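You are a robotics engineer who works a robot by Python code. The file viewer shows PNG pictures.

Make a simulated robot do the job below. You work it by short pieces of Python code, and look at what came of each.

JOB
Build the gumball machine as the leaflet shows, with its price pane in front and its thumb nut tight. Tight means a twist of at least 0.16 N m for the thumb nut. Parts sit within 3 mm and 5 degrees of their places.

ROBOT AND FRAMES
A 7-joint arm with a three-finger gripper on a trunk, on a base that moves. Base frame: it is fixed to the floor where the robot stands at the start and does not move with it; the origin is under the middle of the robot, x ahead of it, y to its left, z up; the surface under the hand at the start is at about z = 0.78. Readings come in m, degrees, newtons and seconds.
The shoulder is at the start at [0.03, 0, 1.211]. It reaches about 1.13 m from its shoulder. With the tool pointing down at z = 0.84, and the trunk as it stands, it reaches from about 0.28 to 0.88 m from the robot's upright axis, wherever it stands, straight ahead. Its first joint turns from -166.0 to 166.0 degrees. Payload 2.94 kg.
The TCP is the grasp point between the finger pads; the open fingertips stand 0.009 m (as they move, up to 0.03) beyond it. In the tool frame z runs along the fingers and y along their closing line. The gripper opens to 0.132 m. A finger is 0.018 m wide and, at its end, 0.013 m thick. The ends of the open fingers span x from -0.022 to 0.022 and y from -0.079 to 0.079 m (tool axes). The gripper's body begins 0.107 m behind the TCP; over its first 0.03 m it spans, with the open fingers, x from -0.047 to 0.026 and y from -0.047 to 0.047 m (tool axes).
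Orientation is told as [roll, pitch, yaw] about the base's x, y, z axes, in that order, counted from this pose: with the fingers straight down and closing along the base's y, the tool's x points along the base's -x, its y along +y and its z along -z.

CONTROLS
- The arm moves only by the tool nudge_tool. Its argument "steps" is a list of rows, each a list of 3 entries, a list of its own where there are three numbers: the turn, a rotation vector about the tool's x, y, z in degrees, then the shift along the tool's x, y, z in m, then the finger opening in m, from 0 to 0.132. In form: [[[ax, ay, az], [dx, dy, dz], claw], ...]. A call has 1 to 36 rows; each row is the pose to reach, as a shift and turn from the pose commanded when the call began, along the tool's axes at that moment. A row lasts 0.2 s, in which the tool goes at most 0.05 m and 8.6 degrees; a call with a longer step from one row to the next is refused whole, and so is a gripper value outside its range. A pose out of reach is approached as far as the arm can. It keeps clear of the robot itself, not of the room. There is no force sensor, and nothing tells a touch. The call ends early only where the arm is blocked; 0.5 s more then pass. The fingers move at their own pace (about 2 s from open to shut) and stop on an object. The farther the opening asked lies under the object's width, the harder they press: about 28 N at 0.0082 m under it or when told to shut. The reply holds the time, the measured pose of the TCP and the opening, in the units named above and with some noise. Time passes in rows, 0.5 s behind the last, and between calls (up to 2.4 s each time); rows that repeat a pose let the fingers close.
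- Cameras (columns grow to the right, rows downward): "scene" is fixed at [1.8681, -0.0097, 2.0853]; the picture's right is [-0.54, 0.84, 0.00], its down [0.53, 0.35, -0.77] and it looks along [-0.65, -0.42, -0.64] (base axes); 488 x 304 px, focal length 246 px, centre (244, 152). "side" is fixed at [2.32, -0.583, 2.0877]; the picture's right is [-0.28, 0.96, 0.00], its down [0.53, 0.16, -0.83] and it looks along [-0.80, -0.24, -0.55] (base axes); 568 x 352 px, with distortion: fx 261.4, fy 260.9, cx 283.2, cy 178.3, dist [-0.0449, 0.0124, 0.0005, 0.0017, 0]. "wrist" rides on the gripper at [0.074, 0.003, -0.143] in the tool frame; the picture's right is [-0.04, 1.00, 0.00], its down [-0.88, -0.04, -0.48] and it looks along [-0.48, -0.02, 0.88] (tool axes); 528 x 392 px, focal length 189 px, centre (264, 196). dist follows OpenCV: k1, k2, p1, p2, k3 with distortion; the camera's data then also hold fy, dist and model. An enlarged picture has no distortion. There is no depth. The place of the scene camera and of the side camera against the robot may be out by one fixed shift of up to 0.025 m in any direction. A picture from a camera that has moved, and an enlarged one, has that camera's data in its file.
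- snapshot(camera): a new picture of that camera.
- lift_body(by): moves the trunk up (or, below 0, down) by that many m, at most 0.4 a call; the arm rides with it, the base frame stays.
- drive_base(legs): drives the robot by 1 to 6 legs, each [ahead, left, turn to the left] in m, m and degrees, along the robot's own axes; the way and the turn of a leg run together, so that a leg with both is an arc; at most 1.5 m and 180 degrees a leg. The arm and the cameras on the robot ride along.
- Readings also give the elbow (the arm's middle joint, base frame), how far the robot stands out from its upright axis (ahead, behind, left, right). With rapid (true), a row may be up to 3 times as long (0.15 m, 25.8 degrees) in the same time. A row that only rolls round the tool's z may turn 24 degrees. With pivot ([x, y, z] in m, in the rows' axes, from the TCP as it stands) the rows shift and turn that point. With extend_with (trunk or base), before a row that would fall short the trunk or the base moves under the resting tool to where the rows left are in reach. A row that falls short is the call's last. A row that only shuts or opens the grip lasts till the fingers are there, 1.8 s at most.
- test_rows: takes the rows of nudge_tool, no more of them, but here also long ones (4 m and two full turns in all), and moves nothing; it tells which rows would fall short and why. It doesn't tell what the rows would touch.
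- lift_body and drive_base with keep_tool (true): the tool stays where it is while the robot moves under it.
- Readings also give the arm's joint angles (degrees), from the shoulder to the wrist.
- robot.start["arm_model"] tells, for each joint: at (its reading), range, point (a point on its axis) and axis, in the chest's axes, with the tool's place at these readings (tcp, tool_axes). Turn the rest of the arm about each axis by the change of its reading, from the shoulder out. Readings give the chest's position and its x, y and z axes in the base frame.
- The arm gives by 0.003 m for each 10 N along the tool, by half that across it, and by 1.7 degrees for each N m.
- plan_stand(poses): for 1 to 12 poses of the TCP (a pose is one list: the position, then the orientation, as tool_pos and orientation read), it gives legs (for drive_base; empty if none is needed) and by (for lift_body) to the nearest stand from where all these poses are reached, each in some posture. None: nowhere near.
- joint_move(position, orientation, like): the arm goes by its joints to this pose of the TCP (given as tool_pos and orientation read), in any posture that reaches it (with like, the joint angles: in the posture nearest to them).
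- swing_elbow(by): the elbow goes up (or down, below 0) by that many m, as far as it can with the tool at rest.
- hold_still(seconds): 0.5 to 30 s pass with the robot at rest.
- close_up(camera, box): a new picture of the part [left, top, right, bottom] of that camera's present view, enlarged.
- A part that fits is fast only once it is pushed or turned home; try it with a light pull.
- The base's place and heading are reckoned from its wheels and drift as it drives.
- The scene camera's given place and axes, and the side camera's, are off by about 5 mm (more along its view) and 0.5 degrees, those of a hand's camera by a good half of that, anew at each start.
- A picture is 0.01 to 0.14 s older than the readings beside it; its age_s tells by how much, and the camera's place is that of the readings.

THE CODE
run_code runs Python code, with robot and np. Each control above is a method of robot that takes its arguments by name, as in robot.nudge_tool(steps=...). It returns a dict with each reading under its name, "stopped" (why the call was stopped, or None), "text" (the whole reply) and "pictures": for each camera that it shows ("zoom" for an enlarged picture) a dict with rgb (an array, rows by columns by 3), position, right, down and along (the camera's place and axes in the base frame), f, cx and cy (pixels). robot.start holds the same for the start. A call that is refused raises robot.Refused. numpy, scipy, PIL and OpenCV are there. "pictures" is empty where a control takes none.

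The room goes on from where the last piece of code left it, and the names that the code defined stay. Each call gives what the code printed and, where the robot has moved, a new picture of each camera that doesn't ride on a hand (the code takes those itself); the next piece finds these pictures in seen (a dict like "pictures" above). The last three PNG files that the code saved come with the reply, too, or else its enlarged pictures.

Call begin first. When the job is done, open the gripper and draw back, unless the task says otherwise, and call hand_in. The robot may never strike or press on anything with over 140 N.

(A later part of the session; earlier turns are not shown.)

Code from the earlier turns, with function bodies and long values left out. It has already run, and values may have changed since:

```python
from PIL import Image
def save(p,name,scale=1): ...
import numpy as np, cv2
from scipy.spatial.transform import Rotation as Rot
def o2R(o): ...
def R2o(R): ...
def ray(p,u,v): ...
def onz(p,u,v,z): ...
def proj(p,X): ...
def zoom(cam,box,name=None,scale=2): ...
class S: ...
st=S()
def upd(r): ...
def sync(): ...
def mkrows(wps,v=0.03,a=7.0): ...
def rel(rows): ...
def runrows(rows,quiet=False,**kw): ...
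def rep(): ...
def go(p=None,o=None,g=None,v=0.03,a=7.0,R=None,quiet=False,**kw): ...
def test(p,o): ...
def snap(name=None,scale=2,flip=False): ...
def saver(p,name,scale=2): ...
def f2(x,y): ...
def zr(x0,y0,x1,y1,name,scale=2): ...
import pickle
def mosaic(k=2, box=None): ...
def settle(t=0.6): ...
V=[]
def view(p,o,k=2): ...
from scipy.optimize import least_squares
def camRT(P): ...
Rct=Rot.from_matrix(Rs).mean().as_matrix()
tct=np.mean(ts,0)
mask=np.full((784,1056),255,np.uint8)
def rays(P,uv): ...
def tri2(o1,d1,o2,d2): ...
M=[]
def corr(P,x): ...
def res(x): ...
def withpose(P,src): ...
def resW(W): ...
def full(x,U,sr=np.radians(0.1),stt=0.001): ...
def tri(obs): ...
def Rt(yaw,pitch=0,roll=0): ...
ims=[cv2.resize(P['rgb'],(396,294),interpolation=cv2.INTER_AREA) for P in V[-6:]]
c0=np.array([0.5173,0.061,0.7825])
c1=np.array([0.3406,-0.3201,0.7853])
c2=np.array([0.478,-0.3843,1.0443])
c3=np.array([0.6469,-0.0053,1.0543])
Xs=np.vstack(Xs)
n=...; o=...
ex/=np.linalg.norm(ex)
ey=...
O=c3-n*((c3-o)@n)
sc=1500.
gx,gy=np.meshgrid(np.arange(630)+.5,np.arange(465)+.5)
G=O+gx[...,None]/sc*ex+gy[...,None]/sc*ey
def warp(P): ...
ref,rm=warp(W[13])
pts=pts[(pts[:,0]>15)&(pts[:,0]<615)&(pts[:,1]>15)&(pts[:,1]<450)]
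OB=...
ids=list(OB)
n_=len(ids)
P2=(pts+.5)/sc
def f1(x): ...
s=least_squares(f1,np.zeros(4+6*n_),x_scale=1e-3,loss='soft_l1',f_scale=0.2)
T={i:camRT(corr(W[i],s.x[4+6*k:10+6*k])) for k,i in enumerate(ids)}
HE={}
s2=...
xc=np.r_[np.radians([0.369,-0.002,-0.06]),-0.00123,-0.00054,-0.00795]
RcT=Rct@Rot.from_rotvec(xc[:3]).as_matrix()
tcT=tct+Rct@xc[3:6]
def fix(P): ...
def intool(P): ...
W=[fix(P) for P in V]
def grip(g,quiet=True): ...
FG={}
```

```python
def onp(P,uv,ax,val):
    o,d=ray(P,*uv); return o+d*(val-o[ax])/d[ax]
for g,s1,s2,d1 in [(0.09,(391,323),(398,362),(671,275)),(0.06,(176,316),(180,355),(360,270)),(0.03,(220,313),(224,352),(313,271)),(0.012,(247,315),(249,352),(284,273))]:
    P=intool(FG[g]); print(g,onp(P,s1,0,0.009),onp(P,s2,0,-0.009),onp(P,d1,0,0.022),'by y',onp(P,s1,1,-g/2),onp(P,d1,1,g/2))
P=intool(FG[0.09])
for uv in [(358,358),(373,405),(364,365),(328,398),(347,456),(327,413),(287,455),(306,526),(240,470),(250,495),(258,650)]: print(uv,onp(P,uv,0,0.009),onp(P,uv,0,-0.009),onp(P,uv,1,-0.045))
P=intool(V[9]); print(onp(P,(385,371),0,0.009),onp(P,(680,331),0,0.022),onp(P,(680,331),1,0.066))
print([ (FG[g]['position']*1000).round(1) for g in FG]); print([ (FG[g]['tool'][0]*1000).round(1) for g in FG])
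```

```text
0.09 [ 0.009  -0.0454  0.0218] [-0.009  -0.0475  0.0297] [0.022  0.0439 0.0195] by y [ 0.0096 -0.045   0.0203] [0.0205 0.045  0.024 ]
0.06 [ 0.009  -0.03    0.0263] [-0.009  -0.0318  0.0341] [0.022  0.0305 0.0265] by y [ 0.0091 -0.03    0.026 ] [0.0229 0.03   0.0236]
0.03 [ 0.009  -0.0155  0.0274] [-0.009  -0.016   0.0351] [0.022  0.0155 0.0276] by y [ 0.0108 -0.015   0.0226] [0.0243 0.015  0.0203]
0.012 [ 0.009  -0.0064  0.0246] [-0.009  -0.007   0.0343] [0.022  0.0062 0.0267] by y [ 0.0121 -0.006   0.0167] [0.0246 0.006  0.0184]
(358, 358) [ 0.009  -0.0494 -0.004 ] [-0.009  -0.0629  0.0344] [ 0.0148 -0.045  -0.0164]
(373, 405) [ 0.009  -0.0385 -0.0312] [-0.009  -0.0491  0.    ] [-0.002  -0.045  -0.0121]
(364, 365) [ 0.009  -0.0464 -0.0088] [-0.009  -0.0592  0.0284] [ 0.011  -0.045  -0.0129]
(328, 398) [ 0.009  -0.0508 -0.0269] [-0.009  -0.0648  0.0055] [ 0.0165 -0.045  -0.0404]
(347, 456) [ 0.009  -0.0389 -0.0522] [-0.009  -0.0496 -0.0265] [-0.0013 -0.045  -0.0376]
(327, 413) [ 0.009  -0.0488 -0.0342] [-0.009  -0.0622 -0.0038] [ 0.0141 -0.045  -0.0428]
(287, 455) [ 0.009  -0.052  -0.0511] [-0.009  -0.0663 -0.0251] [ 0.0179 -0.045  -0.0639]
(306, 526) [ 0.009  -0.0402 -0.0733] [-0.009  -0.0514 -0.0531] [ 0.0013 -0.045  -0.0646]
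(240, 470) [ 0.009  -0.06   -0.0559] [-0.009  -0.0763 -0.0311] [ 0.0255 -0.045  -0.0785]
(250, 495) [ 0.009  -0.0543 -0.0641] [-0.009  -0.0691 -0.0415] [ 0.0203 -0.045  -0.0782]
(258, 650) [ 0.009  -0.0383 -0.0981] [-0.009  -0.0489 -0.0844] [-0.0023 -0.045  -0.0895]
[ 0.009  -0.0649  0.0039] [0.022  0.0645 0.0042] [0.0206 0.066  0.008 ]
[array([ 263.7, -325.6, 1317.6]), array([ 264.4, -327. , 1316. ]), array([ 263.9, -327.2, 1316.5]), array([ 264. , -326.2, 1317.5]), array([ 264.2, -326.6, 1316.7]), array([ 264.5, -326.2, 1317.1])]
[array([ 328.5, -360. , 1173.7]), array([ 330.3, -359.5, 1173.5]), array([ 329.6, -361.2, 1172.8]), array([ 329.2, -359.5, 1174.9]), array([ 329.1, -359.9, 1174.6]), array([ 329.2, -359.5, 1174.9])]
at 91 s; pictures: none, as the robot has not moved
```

```python
from PIL import ImageDraw
def shot(k=2,box=None):
    return fix(mosaic(k,box))
def look(X,k=4,n=(2,2),tool=False):
    if tool: X=st.pos+st.R@np.array(X)
    P0=dict(position=st.pos+st.R@tcT,right=st.R@RcT[:,0],down=st.R@RcT[:,1],along=st.R@RcT[:,2],f=189.2,cx=264,cy=196)
    u,v=proj(P0,X); hw,hh=n[0]*264/k,n[1]*196/k
    return shot(k,[u-hw,v-hh,u+hw,v+hh])
def draw(P,lines=(),name=None,crop=None,scale=1,col=(0,255,0),pts=(),gamma=1.0):
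    a=np.asarray(P['rgb']); 
    if gamma!=1: a=(255*(a/255.)**gamma).astype(np.uint8)
    x0=y0=0
    if crop is not None:
        x0,y0,x1,y1=[int(c) for c in crop]; a=np.array(Image.fromarray(a).crop((x0,y0,x1,y1)))
    a=cv2.resize(a,None,fx=scale,fy=scale,interpolation=cv2.INTER_CUBIC) if scale!=1 else a.copy()
    for L in lines:
        c=col
        if isinstance(L,tuple): L,c=L
        uv=((proj(P,np.array(L))-[x0,y0])*scale-0.5)*16
        cv2.polylines(a,[np.round(uv).astype(np.int32)],False,c,1,cv2.LINE_AA,4)
    for X in pts:
        uv=((proj(P,np.array(X))-[x0,y0])*scale-0.5); cv2.drawMarker(a,tuple(int(round(t)) for t in uv),(255,0,255),cv2.MARKER_CROSS,10,1)
    if name: Image.fromarray(a).save(name)
    return a
def ortho(P,c,z,yaw=0,half=(0.05,0.05),ppm=5,grid=0.01,gamma=1.0):
    # image right = frame x, image up = frame y ; ticks in mm
    cs,sn=np.cos(np.radians(yaw)),np.sin(np.radians(yaw)); ex=np.array([cs,sn,0]); ey=np.array([-sn,cs,0])
    return plane(P,np.array([c[0],c[1],z]),ex,ey,half,ppm,grid,gamma)
def plane(P,O,ex,ey,half=(0.05,0.05),ppm=5,grid=0.01,gamma=1.0):
    nx,ny=int(half[0]*2000*ppm),int(half[1]*2000*ppm)
    gx,gy=np.meshgrid((np.arange(nx)+.5-nx/2)/ppm/1000,-(np.arange(ny)+.5-ny/2)/ppm/1000)
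    uv=(proj(P,O+gx[...,None]*ex+gy[...,None]*ey)-0.5).astype(np.float32)
    a=cv2.remap(np.asarray(P['rgb']),uv[...,0],uv[...,1],cv2.INTER_CUBIC)
    if gamma!=1: a=(255*(a/255.)**gamma).astype(np.uint8)
    if grid:
        b=a.copy()
        for i in range(-int(half[0]/grid),int(half[0]/grid)+1):
            x=int(nx/2+i*grid*1000*ppm); cv2.line(b,(x,0),(x,ny),(0,255,255) if i else (255,0,255),1); cv2.putText(a,'%d'%round(i*grid*1000),(x+2,12),0,0.38,(0,255,0),1)
        for i in range(-int(half[1]/grid),int(half[1]/grid)+1):
            y=int(ny/2-i*grid*1000*ppm); cv2.line(b,(0,y),(nx,y),(0,255,255) if i else (255,0,255),1); cv2.putText(a,'%d'%round(i*grid*1000),(1,y-2),0,0.38,(0,255,0),1)
        a=cv2.addWeighted(a,0.7,b,0.3,0)
    return a
def out(name,*ims,ax=1):
    h=max(i.shape[1-ax] for i in ims)
    ims=[np.pad(i,((0,h-i.shape[0]),(0,0),(0,0)) if ax==1 else ((0,0),(0,h-i.shape[1]),(0,0))) for i in ims]
    Image.fromarray(np.concatenate(ims,ax)).save(name)
grip(0.132)
go([0.24,-0.44,1.15],[0,0,-40]); go([0.24,-0.46,0.92],[0,0,-40]); settle(1)
B1=look([0.335,-0.565,0.78],4); C1=look([0.17,-0.67,0.79],4)
draw(B1,name='a.png',gamma=0.7); draw(C1,name='b.png'); w=snap('c.png',1)
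```

```text
t 96 pos [ 0.2375 -0.4389  1.1524] ori [  0.3  -0.3 -39.9] w 0.1323 err mm [-2.5  1.1  2.4] deg [ 0.  -0.4  0.1] J [65.0, 8.7, 6.1, 113.2, 0.6, 51.8, -25.5]
t 98 pos [ 0.2406 -0.46    0.9203] ori [  0.3  -0.2 -39.9] w 0.1323 err mm [0.6 0.  0.3] deg [ 0.1 -0.3  0.1] J [65.7, 26.8, 18.6, 109.8, 0.9, 24.5, -26.6]
at 98 s; pictures: scene, side, a.png, b.png, c.png
```

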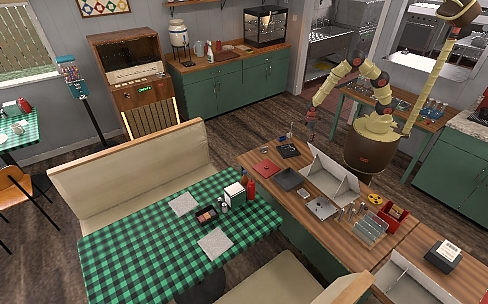

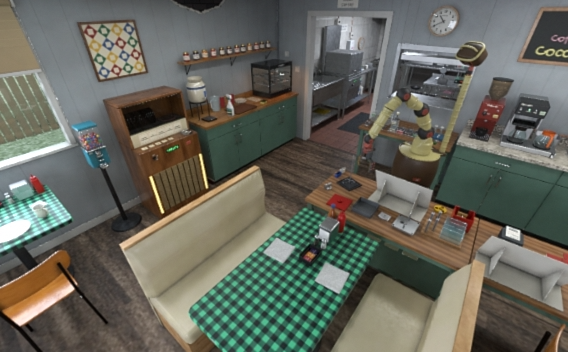

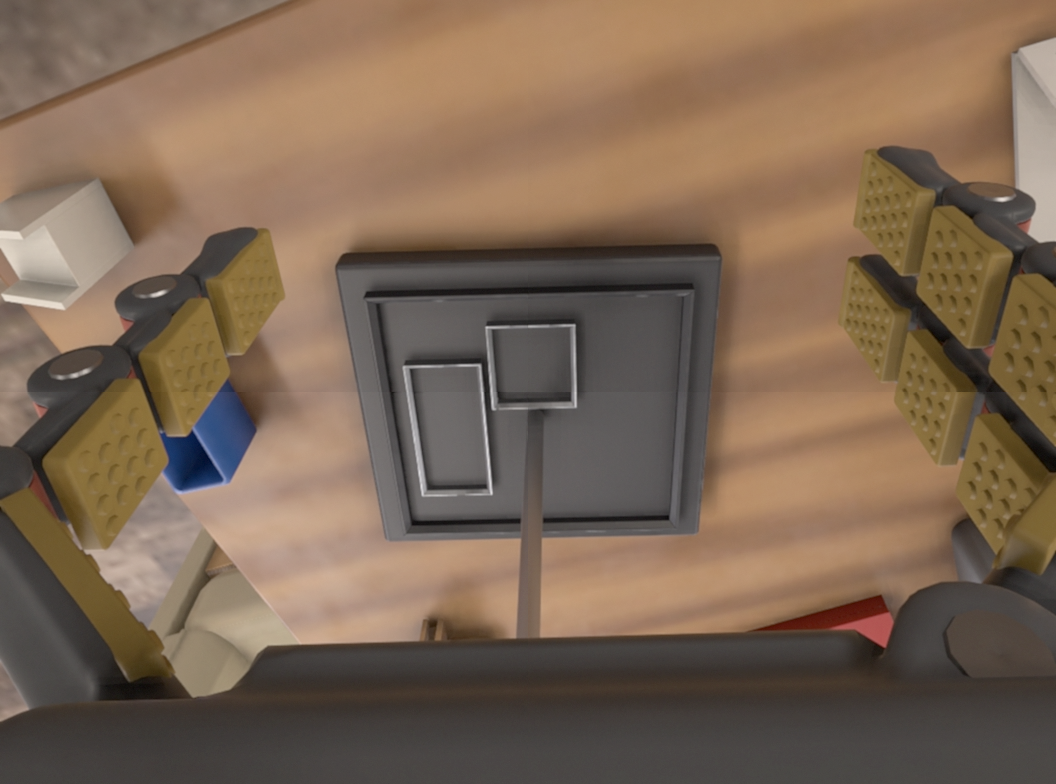

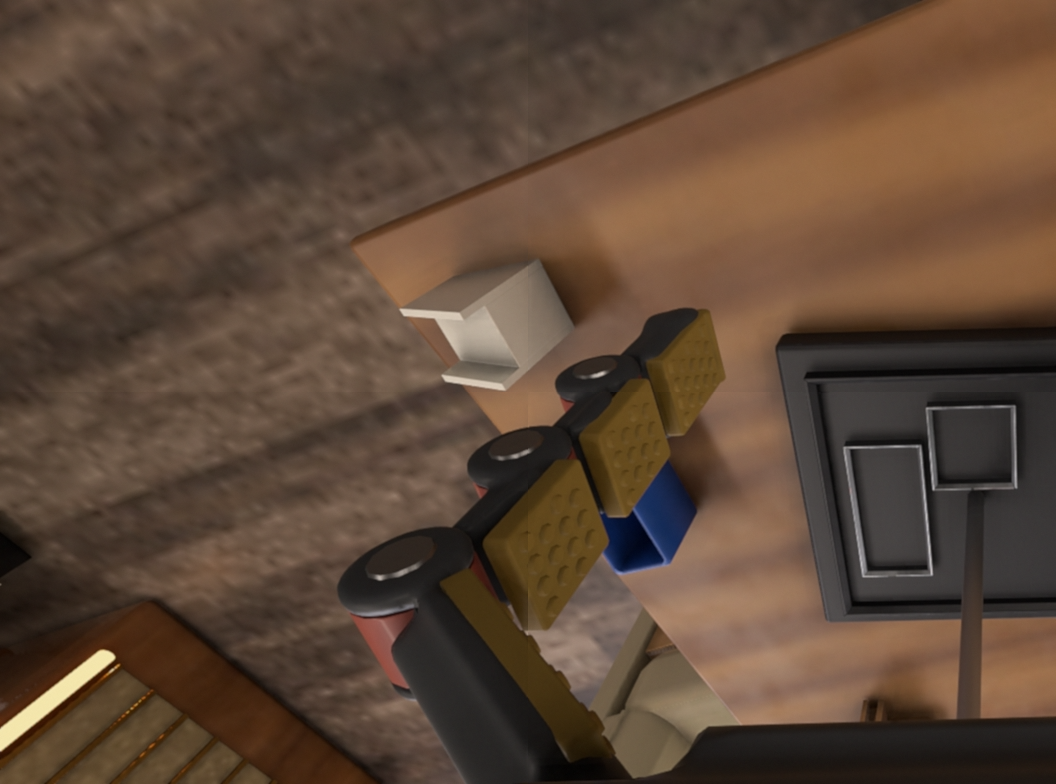

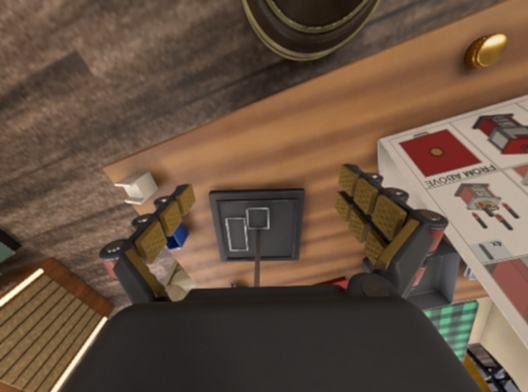

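```python
go([0.17,-0.55,0.95],[0,0,-25]); go([0.17,-0.66,0.92],[0,0,-25]); settle(1)
C2=look([0.17,-0.67,0.79],4)
go([0.20,-0.70,0.92],[0,0,50]); settle(1)
B2=look([0.28,-0.61,0.78],4)
draw(C2,name='a.png'); draw(B2,name='b.png',gamma=0.7)
```

```text
t 100 pos [ 0.169  -0.5493  0.9515] ori [  0.2   0.1 -25. ] w 0.1323 err mm [-1.   0.7  1.5] deg [ 0.2  0.  -0. ] J [75.8, 30.0, 15.0, 101.4, 0.2, 33.5, -51.0]
t 102 pos [ 0.1674 -0.6603  0.922 ] ori [ -0.1  -0.1 -25.1] w 0.1323 err mm [-2.6 -0.3  2. ] deg [-0.1 -0.  -0.1] J [78.2, 44.1, 11.2, 83.2, 0.1, 41.1, -53.2]
t 106 pos [ 0.1986 -0.6982  0.9236] ori [-0.1 -0.1 49.8] w 0.1323 err mm [-1.4  1.8  3.6] deg [ 0.  -0.1 -0.2] J [76.4, 49.5, 9.5, 74.1, 0.1, 46.6, -126.3]
at 107 s; pictures: scene, side, a.png, b.png
```

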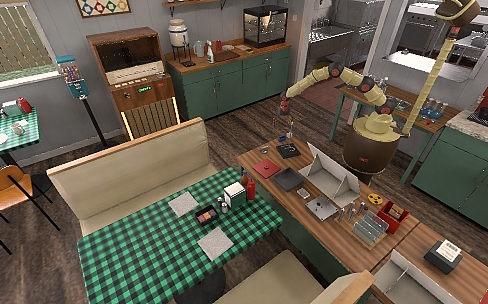

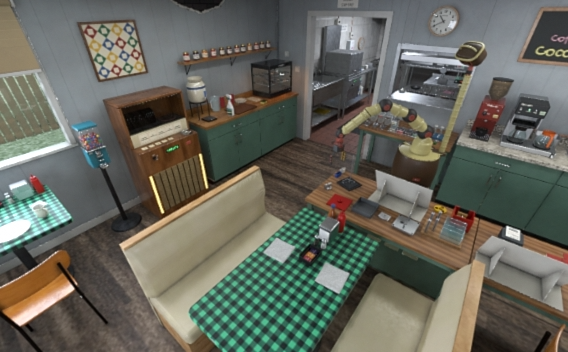

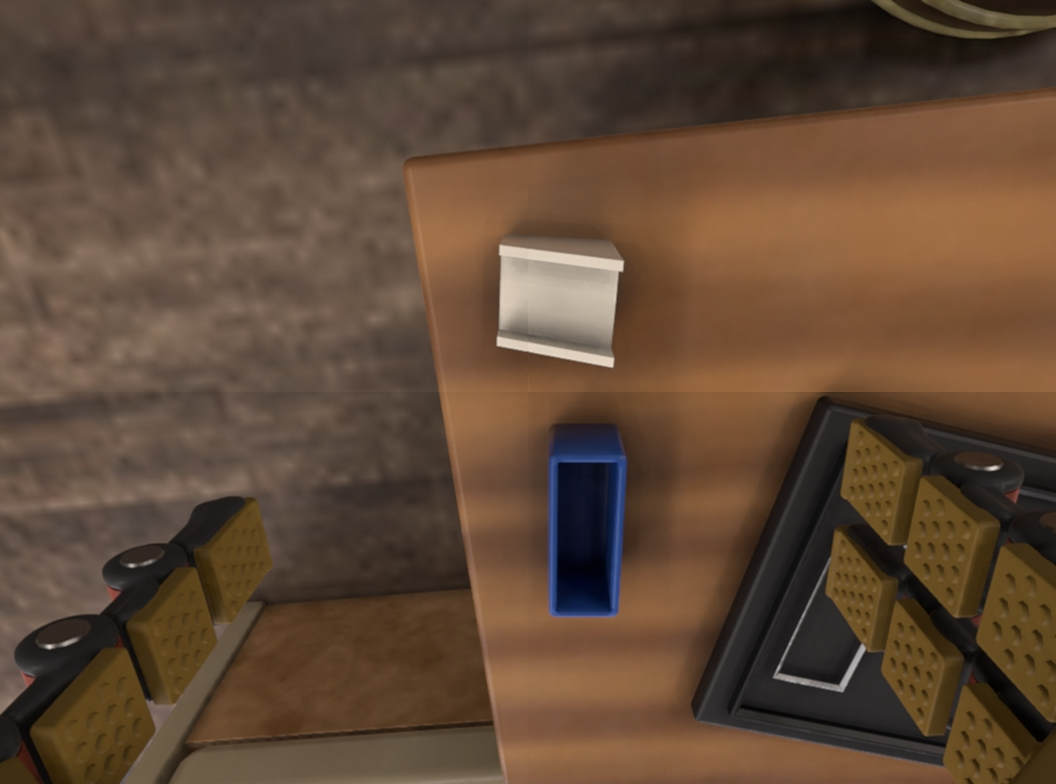

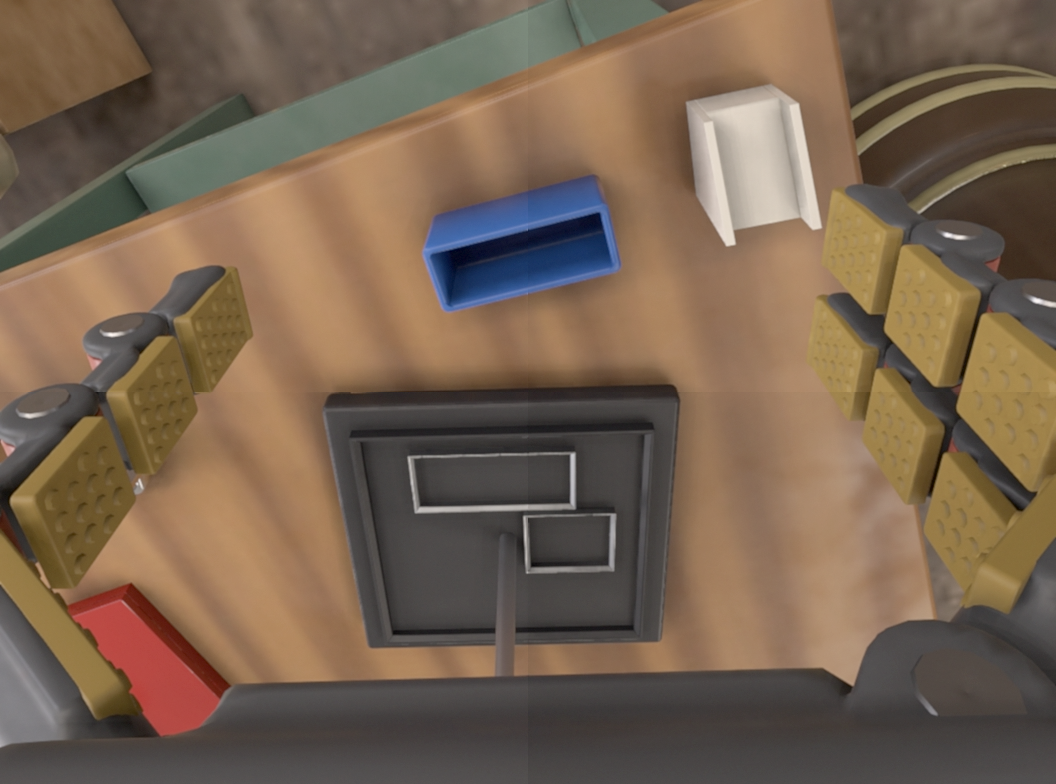

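```python
def T_(name,*obs):
    X,e=tri([(obs[i],np.array(obs[i+1],float)) for i in range(0,len(obs),2)]); print(name,(X*1000).round(1),e); return X
cf=[T_('cf',B1,a,B2,b) for a,b in zip([(486,324),(576,322),(577,408),(492,410)],[(616,512),(613,572),(526,573),(523,514)])]
bfm=[T_('bf',B1,a,B2,b) for a,b in zip([(403,364),(483,362),(493,495),(421,496)],[(576,451),(575,510),(414,513),(408,455)])]
T_('rim',B1,(364,296),B2,(654,429))
ch=[T_('ch',C2,a,B2,b) for a,b in zip([(500,245),(497,345),(624,260),(612,366),(504,237)],[(797,101),(703,124),(820,227),(726,246),(772,86)])]
T_('chb',C1,(540,260),C2,(611,241)); T_('cht',C1,(463,308),C2,(624,260))
bx=[T_('bx',C2,a,B2,b) for a,b in zip([(550,457),(627,456),(618,615),(550,614),(553,423)],[(608,207),(621,271),(445,311),(424,253),(597,176)])]
out('a.png',ortho(B1,(0.335,-0.565),0.795,-130,(0.08,0.08),3.5,gamma=0.6),ortho(B2,(0.335,-0.565),0.795,-130,(0.08,0.08),3.5,gamma=0.6))
```

```text
cf [ 286.4 -542.8  799.8] [0.2, 0.2]
cf [ 311.5 -514.   800.4] [1.0, 0.9]
cf [ 344.2 -543.2  801.2] [0.9, 0.8]
cf [ 319.5 -572.2  800.6] [1.1, 1.0]
bf [ 276.4 -583.4  800.3] [0.2, 0.2]
bf [ 299.3 -557.2  800.2] [0.4, 0.4]
bf [ 356.4 -607.8  800.9] [0.3, 0.3]
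bf [ 333.3 -633.4  801.1] [0.6, 0.6]
rim [ 242.7 -569.6  800.8] [0.0, 0.0]
ch [ 118.3 -651.6  809.6] [0.5, 0.4]
ch [ 146.1 -667.8  811.3] [1.2, 1.2]
ch [ 138.1 -618.4  829.8] [0.2, 0.2]
ch [ 165.5 -635.2  831.1] [1.1, 1.1]
ch [ 118.9 -651.8  782.3] [0.2, 0.2]
chb [ 138.4 -618.8  781. ] [1.3, 1.5]
cht [ 137.8 -618.4  830.4] [0.3, 0.4]
bx [ 188.3 -669.3  818.7] [1.1, 1.2]
bx [ 201.7 -645.2  815. ] [0.1, 0.1]
bx [ 262.9 -677.5  813.9] [0.5, 0.5]
bx [ 249.2 -700.7  816.5] [2.0, 2.1]
bx [ 189.7 -668.6  778.9] [0.8, 0.8]
at 107 s; pictures: a.png
```

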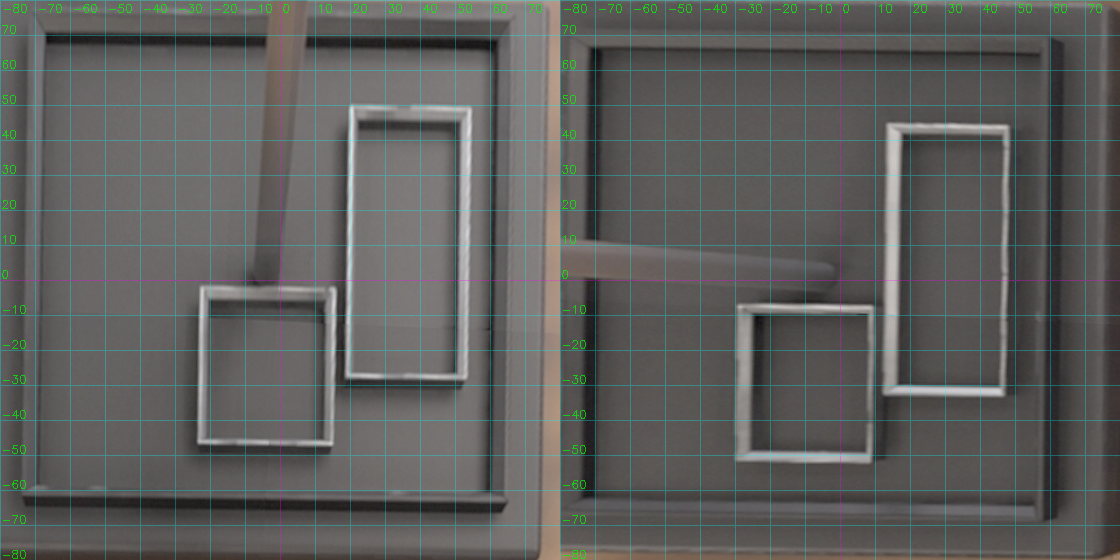

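```python
def Rz(a): return Rot.from_euler('z',a,degrees=True).as_matrix()
def Ry(a): return Rot.from_euler('y',a,degrees=True).as_matrix()
def Rx(a): return Rot.from_euler('x',a,degrees=True).as_matrix()
class Fr:
    def __init__(s,p,R): s.p=np.array(p,float); s.R=Rz(R) if np.isscalar(R) else np.array(R)
    def __call__(s,*x): x=np.array(x[0] if len(x)==1 else x,float); return s.p+x@s.R.T
    def inv(s,X): return (np.array(X)-s.p)@s.R
    def __mul__(s,o): return Fr(s(o.p),s.R@o.R)
    def I(s): return Fr(-s.R.T@s.p,s.R.T)
    def __repr__(s): return 'Fr(%s mm, rpy %s)'%((s.p*1000).round(1),Rot.from_matrix(s.R).as_euler('xyz',degrees=True).round(2))
def rect(x0,x1,y0,y1,z): return np.array([[x0,y0,z],[x1,y0,z],[x1,y1,z],[x0,y1,z],[x0,y0,z]])
def boxl(x0,x1,y0,y1,z0,z1):
    a,b=rect(x0,x1,y0,y1,z0),rect(x0,x1,y0,y1,z1); return [a,b]+[np.array([a[i],b[i]]) for i in range(4)]
def circ(x,y,z,r,n=40): t=np.linspace(0,2*np.pi,n+1); return np.c_[x+r*np.cos(t),y+r*np.sin(t),z+0*t]
print([np.degrees(np.arctan2(*(b-a)[[1,0]])) for a,b in [(bfm[0],bfm[3]),(bfm[1],bfm[2]),(cf[0],cf[3]),(cf[1],cf[2])]])
MF=Fr([0.3392,-0.5635,0.78],-131.4)
print([MF.inv(x).round(4) for x in cf+bfm])
out('a.png',ortho(B1,MF.p,0.8005,-131.4,(0.085,0.085),3.5,gamma=0.6),ortho(B2,MF.p,0.8005,-131.4,(0.085,0.085),3.5,gamma=0.6))
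print(tri([(W[9],(298,312)),(W[10],(226,332))]))
```

```text
[np.float64(-41.31696009477774), np.float64(-41.5013145860858), np.float64(-41.600579481830046), np.float64(-41.687834307713146)]
[array([ 0.0194, -0.0533,  0.0198]), array([-0.0188, -0.0535,  0.0204]), array([-0.0186, -0.0097,  0.0212]), array([ 0.0195, -0.009 ,  0.0206]), array([ 0.0564, -0.034 ,  0.0203]), array([ 0.0217, -0.0341,  0.0202]), array([0.0218, 0.0422, 0.0209]), array([0.0563, 0.0418, 0.0211])]
(array([ 0.3372, -0.5635,  1.0738]), [1.5, 1.4])
at 107 s; pictures: a.png
```

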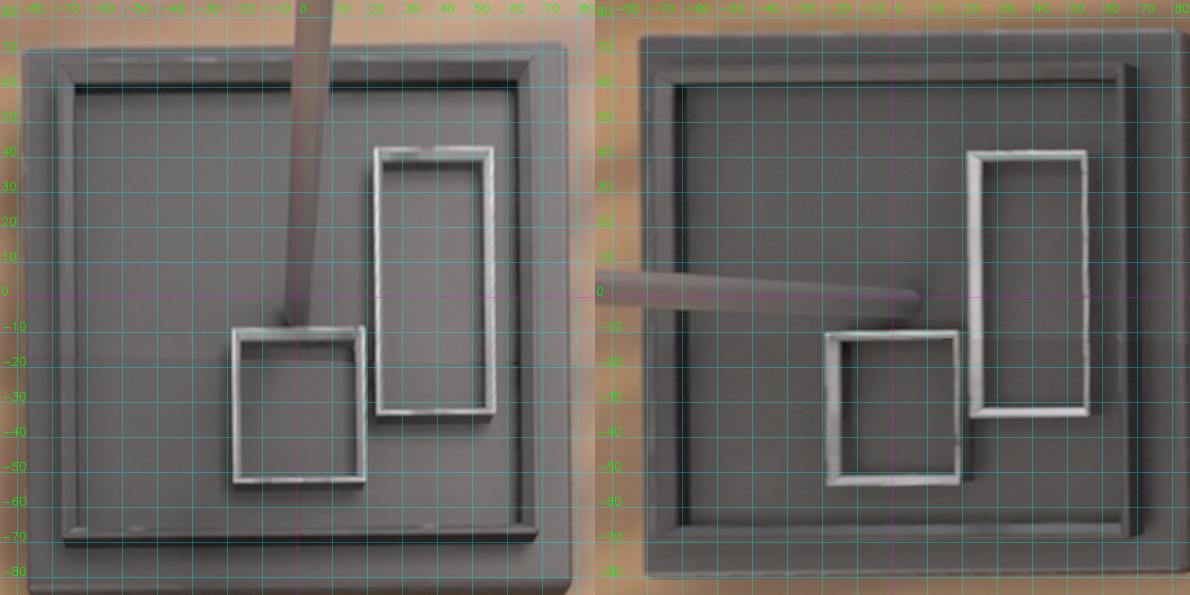

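```python
MF=Fr(MF(0.0002,-0.0011,0),-130.85)
print(MF,MF.inv(np.mean(cf,0)),MF.inv(np.mean(bfm,0)))
from scipy.ndimage import map_coordinates
def samp(lines,ns):
    A=[];B=[]
    for L,n in zip(lines,ns):
        L=np.asarray(L)
        if len(L)==2:
            t=((np.arange(n)+.5)/n*0.9+0.05)[:,None]; a=L[0]+(L[1]-L[0])*t; A.append(a); B.append(a+(L[1]-L[0])*1e-3)
        else:
            A.append(L[1:-1]); B.append(L[1:-1]+(L[2:]-L[:-2])*1e-2)
    return np.vstack(A),np.vstack(B)
def edgefit(model,x0,imgs,rs=(8,5,3,2),prior=None,verbose=True,gamma=0.7):
    x=np.array(x0,float); x0=x.copy()
    GI=[cv2.GaussianBlur(((np.asarray(P['rgb'])/255.)**gamma).astype(np.float32),(0,0),0.8) for P in imgs]
    NS=[[max(3,int(np.linalg.norm(np.diff(proj(P,np.array(L)),axis=0))/6)) for L in model(x,k)] for k,P in enumerate(imgs)]
    for r in rs:
        D=[]
        for k,P in enumerate(imgs):
            A,B=samp(model(x,k),NS[k]); a=proj(P,A); t=proj(P,B)-a; t/=np.linalg.norm(t,axis=1)[:,None]+1e-12; n=np.c_[-t[:,1],t[:,0]]
            s=np.arange(-r-1,r+1.01,0.25); pr=0
            for dt in (-2,-1,0,1,2):
                q=(a[:,None]+n[:,None]*s[None,:,None]+t[:,None]*dt-0.5).astype(np.float32); pr=pr+cv2.remap(GI[k],q[...,0],q[...,1],cv2.INTER_LINEAR,borderMode=cv2.BORDER_REPLICATE)/5
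            g=np.linalg.norm(pr[:,4:]-pr[:,:-4],axis=2); s2=s[2:-2]
            pk=np.zeros_like(g); pk[:,1:-1]=g[:,1:-1]*((g[:,1:-1]>=g[:,2:])&(g[:,1:-1]>=g[:,:-2]))
            j=np.argmax(pk*np.exp(-0.5*(s2/r)**2),1); gm=pk[np.arange(len(j)),j]
            D.append((a+n*s2[j][:,None],n,np.clip(gm/0.025,0,1)*(gm>0.005)))
        def f(x):
            o=[((proj(P,samp(model(x,k),NS[k])[0])-D[k][0])*D[k][1]).sum(1)*D[k][2] for k,P in enumerate(imgs)]
            if prior is not None: o.append((x-x0)/np.array(prior))
            return np.concatenate(o)
        s_=least_squares(f,x,loss='soft_l1' if r>4 else 'cauchy',f_scale=max(0.5,r/4),x_scale='jac'); x=s_.x
    if verbose: print('fit',x.round(2),'med px %.2f'%np.median(abs(s_.fun)),'n',len(s_.fun))
    return x
def segs(L): return [np.array([L[i],L[i+1]]) for i in range(len(L)-1)]
def meas():
    P=dict(robot.snapshot(camera='wrist')['pictures']['wrist']); P['tool']=(st.pos,st.R); Q=fix(P); st.last=Q; st.T=Fr(Q['Tp'],Q['TR']); return st.T
st.off=np.zeros(3); st.roff=np.zeros(3)
def mv(p,R=None,g=None,v=0.03,a=7.0,quiet=True,**kw):
    if R is None: R=st.tR
    elif np.ndim(R)==1: R=o2R(R)
    st.tp=np.array(p,float); st.tR=R
    return go(st.tp+st.off,R=Rot.from_rotvec(st.roff).as_matrix()@R,g=g,v=v,a=a,quiet=quiet,**kw)
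def err():
    T=meas(); return T.p-st.tp,Rot.from_matrix(T.R@st.tR.T).as_rotvec()
def fine(p=None,R=None,n=3,tol=0.0006,v=0.03,verbose=True,g=None):
    if p is not None:
        if not mv(p,R,v=v,g=g): return False
    for i in range(n+1):
        settle(0.5); e,er=err()
        if verbose: print('  e',(e*1000).round(1),np.degrees(er).round(2))
        if (np.abs(e).max()<tol and np.degrees(np.abs(er).max())<0.2) or i==n: break
        k=1.0 if i==0 else 0.6
        st.off=np.clip(st.off-k*e,-0.006,0.006); st.roff=np.clip(st.roff-k*er,-0.02,0.02); mv(st.tp)
    return True
CH=Fr([0.1420,-0.6433,0.78],-30.8)
def gpose(F,p,yaw,pitch=0,roll=0): return F(p),F.R@o2R([roll,pitch,yaw])
gp,gR=gpose(CH,[0,-0.008,0.046],90,-25)
print(R2o(gR),test(gp,R2o(gR)))
go(g=0.05); fine(gp+[0,0,0.06],gR,n=5,tol=0.0002); rep()
C3=look(CH(0,0,0.02),6,(1,1))
def chute_lines():
    o=[]
    for s in (-1,1):
        o+=segs(np.array([[s*0.016,-0.019,0],[s*0.016,-0.019,0.03],[s*0.016,0.019,0.05],[s*0.016,0.019,0]]))
    return o+segs(rect(-.016,.016,-.019,.019,0))
draw(C3,[CH(l) for l in chute_lines()],'a.png',scale=2)
```

```text
Fr([ 338.2 -562.9  780. ] mm, rpy [   0.      0.   -130.85]) [-0.0001 -0.0303  0.0205] [0.0389 0.0047 0.0206]
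[ -0.  -25.   59.2] every row is in reach
t 108 pos [ 0.1991 -0.6977  0.9232] ori [-0.2  0.  49.8] w 0.0496 err mm [-0.9  2.3  3.2] deg [-0.1 -0.2 -0.2] J [76.4, 49.4, 9.6, 74.3, 0.1, 46.4, -126.2]
  e [0.5 0.1 1.2] [-0.08 -0.34 -0.19]
  e [-0.3  1.3  0.3] [-0.08  0.09  0.18]
  e [0.4 0.8 1. ] [-0.13 -0.01  0.09]
  e [ 0.2 -0.  -0.8] [-0.1  -0.04  0.11]
  e [ 0.2 -0.  -0.9] [-0.09 -0.04  0.12]
  e [-0.2  1.   0.6] [0.42 0.39 0.12]
t 116 pos [ 0.137  -0.6489  0.886 ] ori [  0.6 -25.2  59.1] w 0.0496 err mm [0.  2.5 0.9] deg [0.1 0.  0.3] J [86.2, 59.2, 7.8, 66.0, 14.6, 68.8, -153.3]
at 116 s; pictures: scene, side, a.png
```

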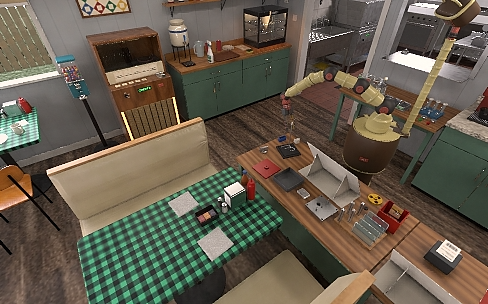

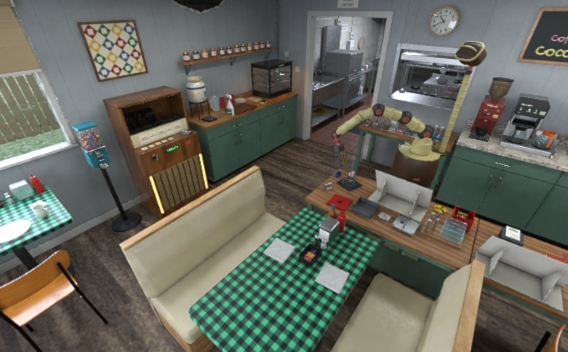

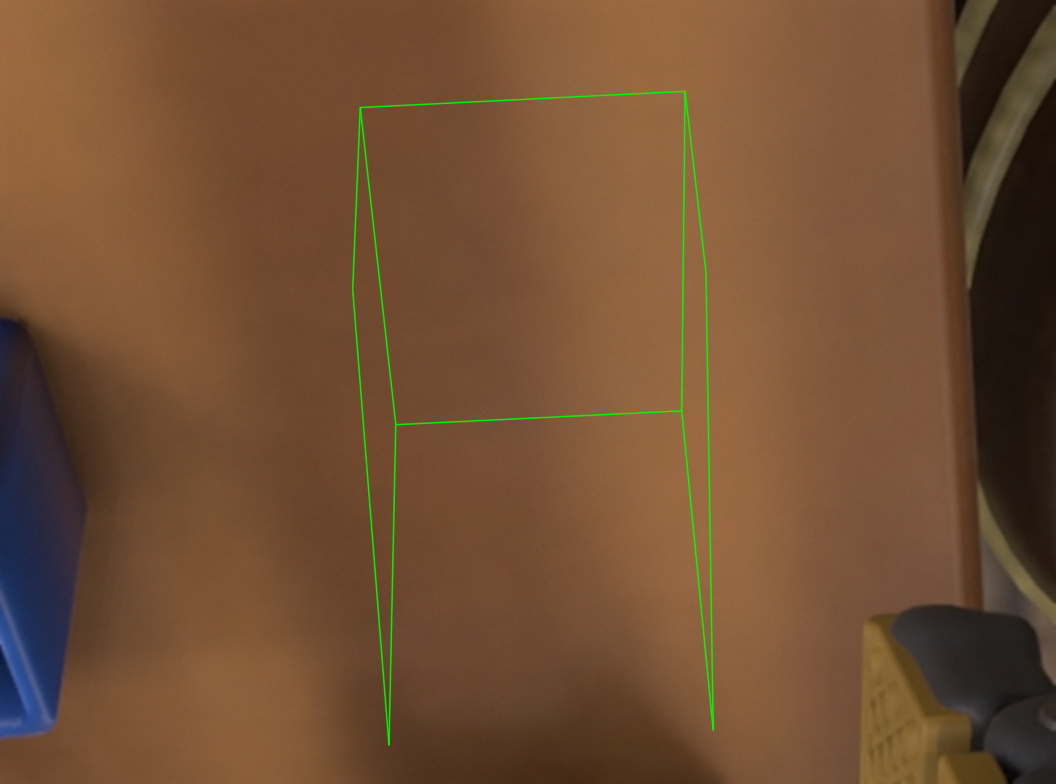

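```python
P=shot(2); draw(P,[CH(l) for l in chute_lines()],'a.png')
z=zoom('scene',[255,110,335,160],'b.png',1.5); z=zoom('side',[305,150,400,209],'c.png',1.5)
print({k:v for k,v in C3.items() if k!='rgb'})
```

```text
{'position': array([ 0.0683, -0.7638,  0.9895]), 'right': array([-0.839 ,  0.5434,  0.0278]), 'down': array([0.3446, 0.4912, 0.8   ]), 'along': array([ 0.421 ,  0.6808, -0.5994]), 'f': 1135.2, 'cx': 276.0, 'cy': 529.3, 'age_s': 0.049, 'tool': (array([ 0.137 , -0.6489,  0.886 ]), array([[-0.4647, -0.8603,  0.2097],
       [-0.7764,  0.5097,  0.3707],
       [-0.4258,  0.0095, -0.9048]])), 'cmd': (array([ 0.137 , -0.6514,  0.8851]), array([[-0.4681, -0.8579,  0.2118],
       [-0.7751,  0.5138,  0.3677],
       [-0.4243,  0.0079, -0.9055]])), 'w': 0.0496, 'J': [86.2, 59.2, 7.8, 66.0, 14.6, 68.8, -153.3], 'TR': array([[-0.4654, -0.86  ,  0.2095],
       [-0.7763,  0.5103,  0.3701],
       [-0.4252,  0.0096, -0.905 ]]), 'Tp': array([ 0.1377, -0.6492,  0.8866])}
at 116 s; pictures: a.png, b.png, c.png
```

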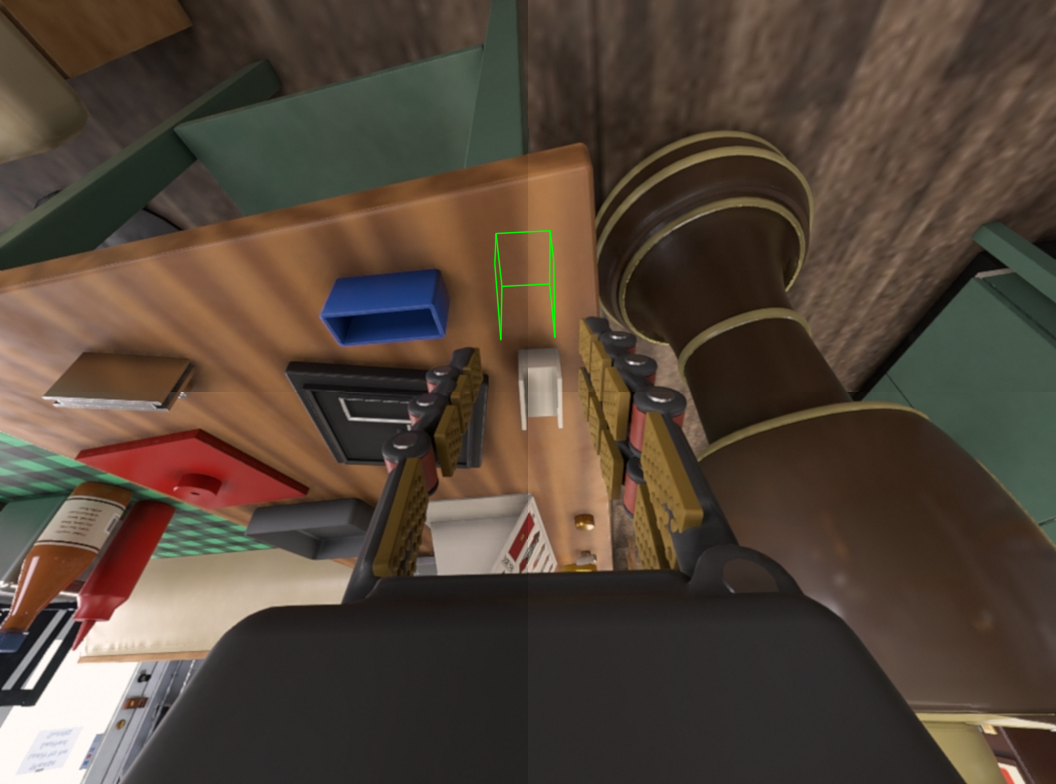

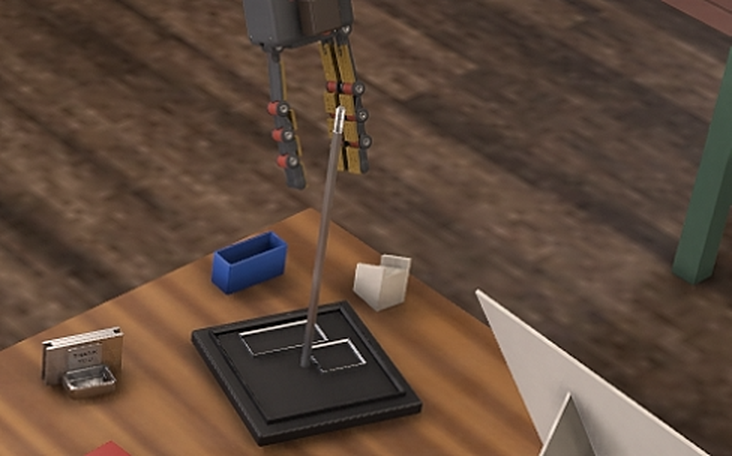

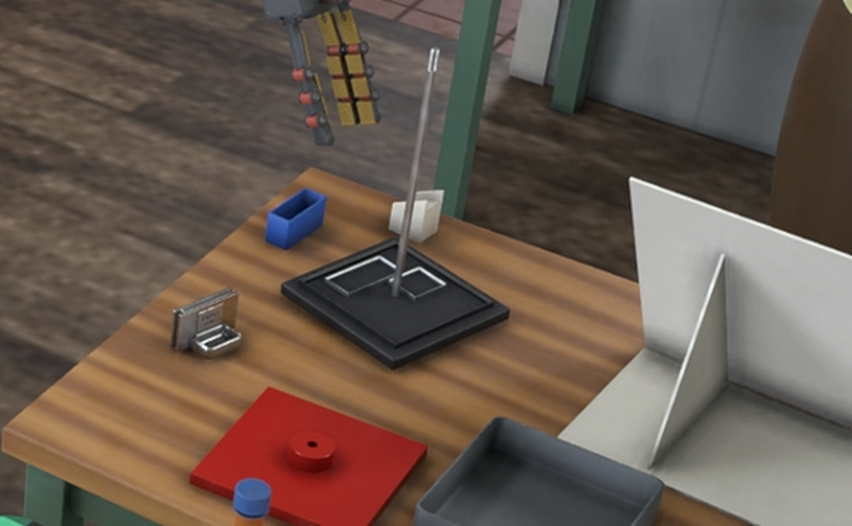

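```python
print(st.r['text'])
a=onz(P,522,350,0.78); b=onz(P,558,348,0.78); print(a,b,onz(P,521,428,0.83),onz(P,563,426,0.83))
c=(a+b)/2+0.019*np.array([np.cos(1.03),np.sin(1.03),0]); CH=Fr(c,-30.8); print(CH, MF.inv(c))
mv(st.tp+[0,0,0.04],v=0.015)
gp,gR=gpose(CH,[0,-0.008,0.046],90,-25)
fine(gp+[0,0,0.07],gR,v=0.015,n=1); rep()
C3=look(CH(0,0,0.02),6,(1,1))
draw(C3,[CH(l) for l in chute_lines()],'a.png',scale=2)
```

```text
time: 116.2
tool_pos: [0.137, -0.6489, 0.886]
orientation: [0.6, -25.2, 59.1]
width: 0.0496
joint angles: [86.2, 59.2, 7.8, 66.0, 14.6, 68.8, -153.3]
elbow: [0.0572, -0.4135, 1.3858]
trunk travel left (down, up): [-0.286, 0.254]
robot x, y, heading: [-0.0026, 0.0026, 0.2]
stands out: [0.27, 0.27, 0.27, 0.804]
chest position: [0.0008, -0.0067, 1.222]
chest axes: [[1.0, 0.0, -0.001], [0.0, 1.0, 0.0053], [0.001, -0.0053, 1.0]]
[ 0.1888 -0.5759  0.78  ] [ 0.1637 -0.5614  0.78  ] [ 0.2112 -0.5453  0.83  ] [ 0.182  -0.5283  0.83  ]
Fr([ 186.  -552.4  780. ] mm, rpy [  0.    0.  -30.8]) [ 0.0916 -0.122   0.    ]
  e [ 0.1 -1.2  1.3] [0.41 0.39 0.12]
  e [-1.   0.5 -0.2] [-0.09 -0.08 -0.13]
t 121 pos [ 0.18   -0.5585  0.8955] ori [  0.  -24.9  59.1] w 0.0496 err mm [-0.9  0.8  1.8] deg [0.  0.1 0.1] J [82.0, 46.1, 14.8, 82.5, 18.3, 57.6, -153.9]
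at 121 s; pictures: scene, side, a.png
```

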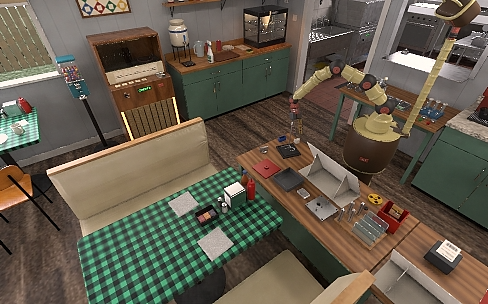

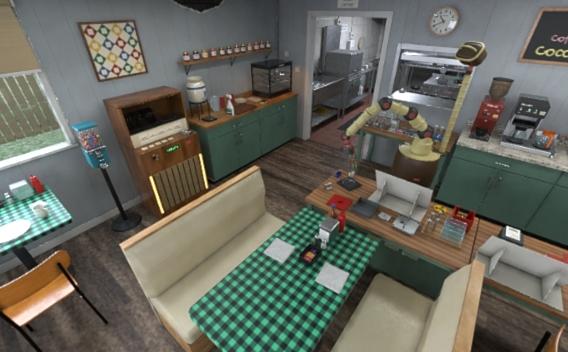

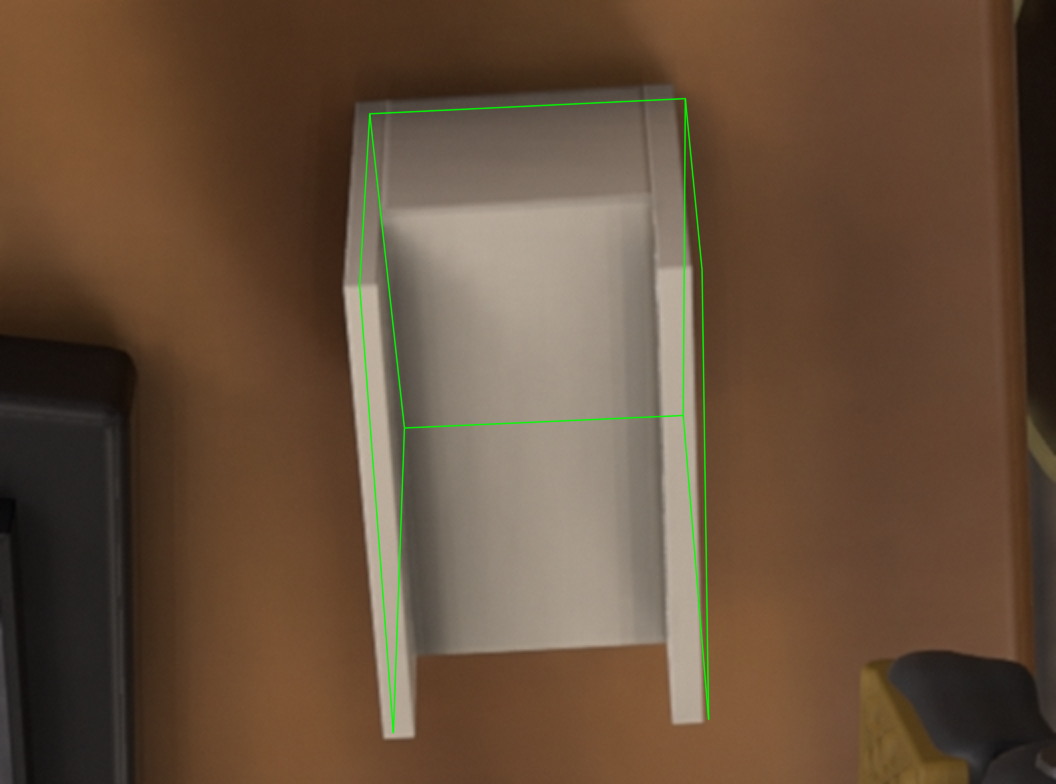

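```python
def chute_m(w=0.0161,l=0.01915,h1=0.030,h2=0.050,front=True):
    o=[]
    for s in (-1,1):
        o+=[np.array([[s*w,-l,h1],[s*w,l,h2]]),np.array([[s*w,l,h2],[s*(w-.003),l,h2]]),np.array([[s*w,-l,h1],[s*(w-.003),-l,h1]])]
        if front: o.append(np.array([[s*w,-l,0],[s*w,-l,h1]]))
    if front: o.append(np.array([[-w,-l,0],[w,-l,0]]))
    return o
def F3(x,z=0.78): return Fr([x[0]/1000,x[1]/1000,z],x[2])
def mod(x,k):
    F=F3(x[:3]) if k==0 else F3(x[3:6])
    return [F(l) for l in chute_m(*(x[6:10]/1000),front=(k==0))]
x=edgefit(mod,[186.5,-553.5,-30.8,142,-643.3,-30.8,16.1,19.15,30,50],[C3,C2,B2],rs=(10,6,3,2))
cd=x[6:10]/1000; CH=F3(x[:3])
draw(C3,mod(x,0),'a.png',scale=1.5)
for d in ([0,0,0],[0,0,0],[.001,0,0],[.001,0,0],[.001,0,0],[-.001,0,0],[-.001,0,0],[0,.0005,0],[0,.0005,0],[0,.0005,0],[0,0,-.002],[0,0,-.002],[0,0,0]):
    mv(st.tp+np.array(d)); P=look(CH(0,0,0.02),6,(1,1))
    # true tool position from the chute, orientation from readings
    y=edgefit(lambda y,k:[Fr(y[:3]/1000+CH.p,x[2])(l) for l in chute_m(*cd)],[0,0,0],[P],verbose=False)
    print(np.array(d)*1000,'read',((P['Tp']-st.tp)*1000).round(2),'vis',((P['Tp']-st.tp)*1000-y).round(2),np.degrees(Rot.from_matrix(P['TR']@st.tR.T).as_rotvec()).round(2))
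```

```text
fit [ 186.32 -553.85  -30.08  142.04 -643.32  -30.8    16.13   19.23   31.75
   51.59] med px 0.23 n 244
[0 0 0] read [-1.04  0.52 -0.15] vis [-1.1   0.43 -0.05] [-0.09 -0.08 -0.13]
[0 0 0] read [-1.04  0.47 -0.14] vis [-1.08  0.45 -0.08] [-0.09 -0.08 -0.13]
[1. 0. 0.] read [-0.35  0.98  0.08] vis [-0.73  0.73  0.15] [-0.11  0.03 -0.1 ]
[1. 0. 0.] read [ 0.22 -0.2  -0.71] vis [ 0.28  0.4  -0.8 ] [-0.12  0.05 -0.1 ]
[1. 0. 0.] read [ 0.82  1.28 -0.13] vis [ 0.27  0.61 -0.36] [-0.1   0.01 -0.06]
[-1.  0.  0.] read [-0.92  0.48 -1.28] vis [-0.51  0.35 -1.18] [-0.1  -0.02 -0.11]
[-1.  0.  0.] read [ 0.09 -0.11 -0.5 ] vis [-0.57  0.25 -0.87] [-0.08  0.02 -0.13]
[0.  0.5 0. ] read [-0.3   1.54 -1.37] vis [-0.83  0.34 -1.74] [ 0.   -0.   -0.12]
[0.  0.5 0. ] read [-0.53  1.46 -0.9 ] vis [-1.08  0.29 -1.39] [-0.02 -0.   -0.12]
[0.  0.5 0. ] read [-1.22  0.76 -1.67] vis [-1.06  0.03 -1.41] [-0.08  0.04 -0.06]
[ 0.  0. -2.] read [-0.97  1.33 -0.07] vis [-1.27  0.67 -0.2 ] [-0.08 -0.   -0.05]
[ 0.  0. -2.] read [-0.35  1.19 -0.09] vis [-0.86  0.66 -0.47] [-0.09  0.04 -0.07]
[0 0 0] read [-0.61  1.19 -0.11] vis [-1.3  1.2 -0.5] [-0.08  0.07 -0.13]
at 127 s; pictures: scene, side, a.png
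```

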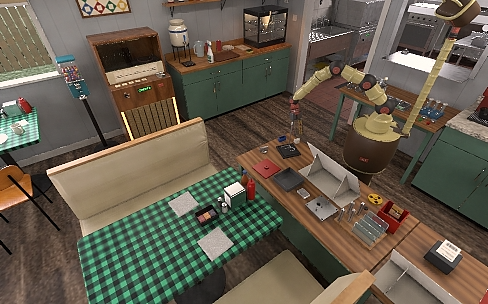

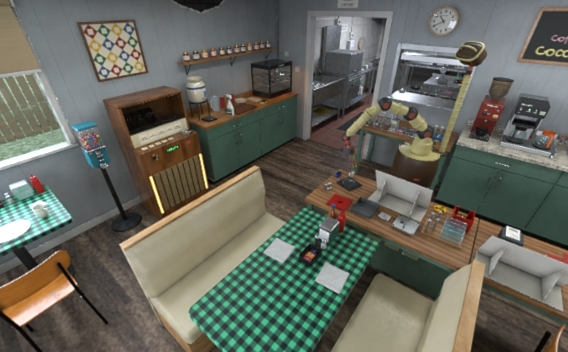

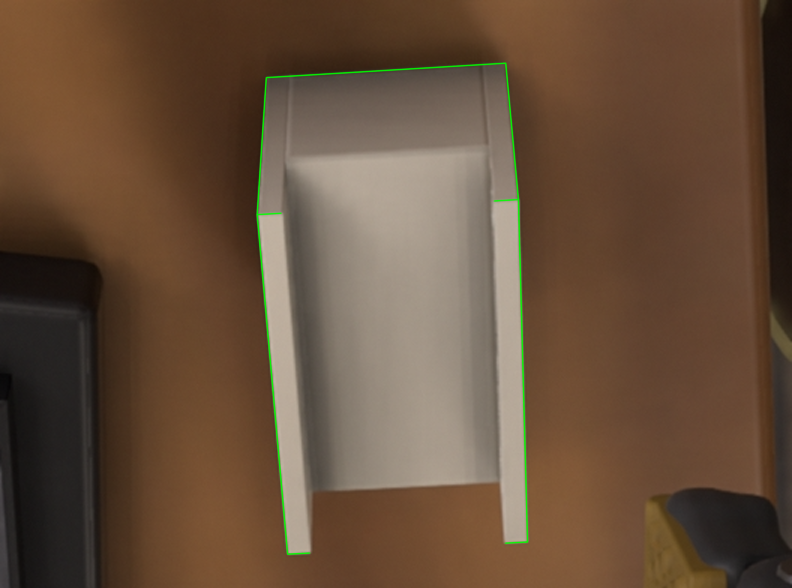

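```python
gp,gR=gpose(CH,[0,-0.008,0.047],90,-25)
fine(gp+[0,0,0.03],gR,v=0.01,n=1)
fine(gp,gR,v=0.008,n=1)
P=look(CH(0,0,0.02),6,(1,1)); a1=draw(P,[CH(l) for l in chute_m(*cd)])
grip(0.02,False)
P=look(CH(0,0,0.02),6,(1,1)); a2=draw(P,[CH(l) for l in chute_m(*cd)])
out('a.png',a1,a2)
```

```text
e [-0.8  1.2  0.5] [-0.16 -0.15 -0.26]
  e [ 0.  -0.1 -0.7] [-0.19 -0.15 -0.26]
  e [ 0.1 -0.7 -0.4] [-0.26 -0.17 -0.23]
  e [-0.5  0.2 -0.7] [0.32 0.21 0.25]
t 134 pos [ 0.1815 -0.5607  0.826 ] ori [  0.4 -25.3  59.9] w 0.0322 err mm [-0.5  0.6  1.5] deg [ 0.1 -0.1 -0.1] J [81.7, 52.9, 16.3, 77.8, 18.5, 54.7, -155.5]
at 134 s; pictures: scene, side, a.png
```

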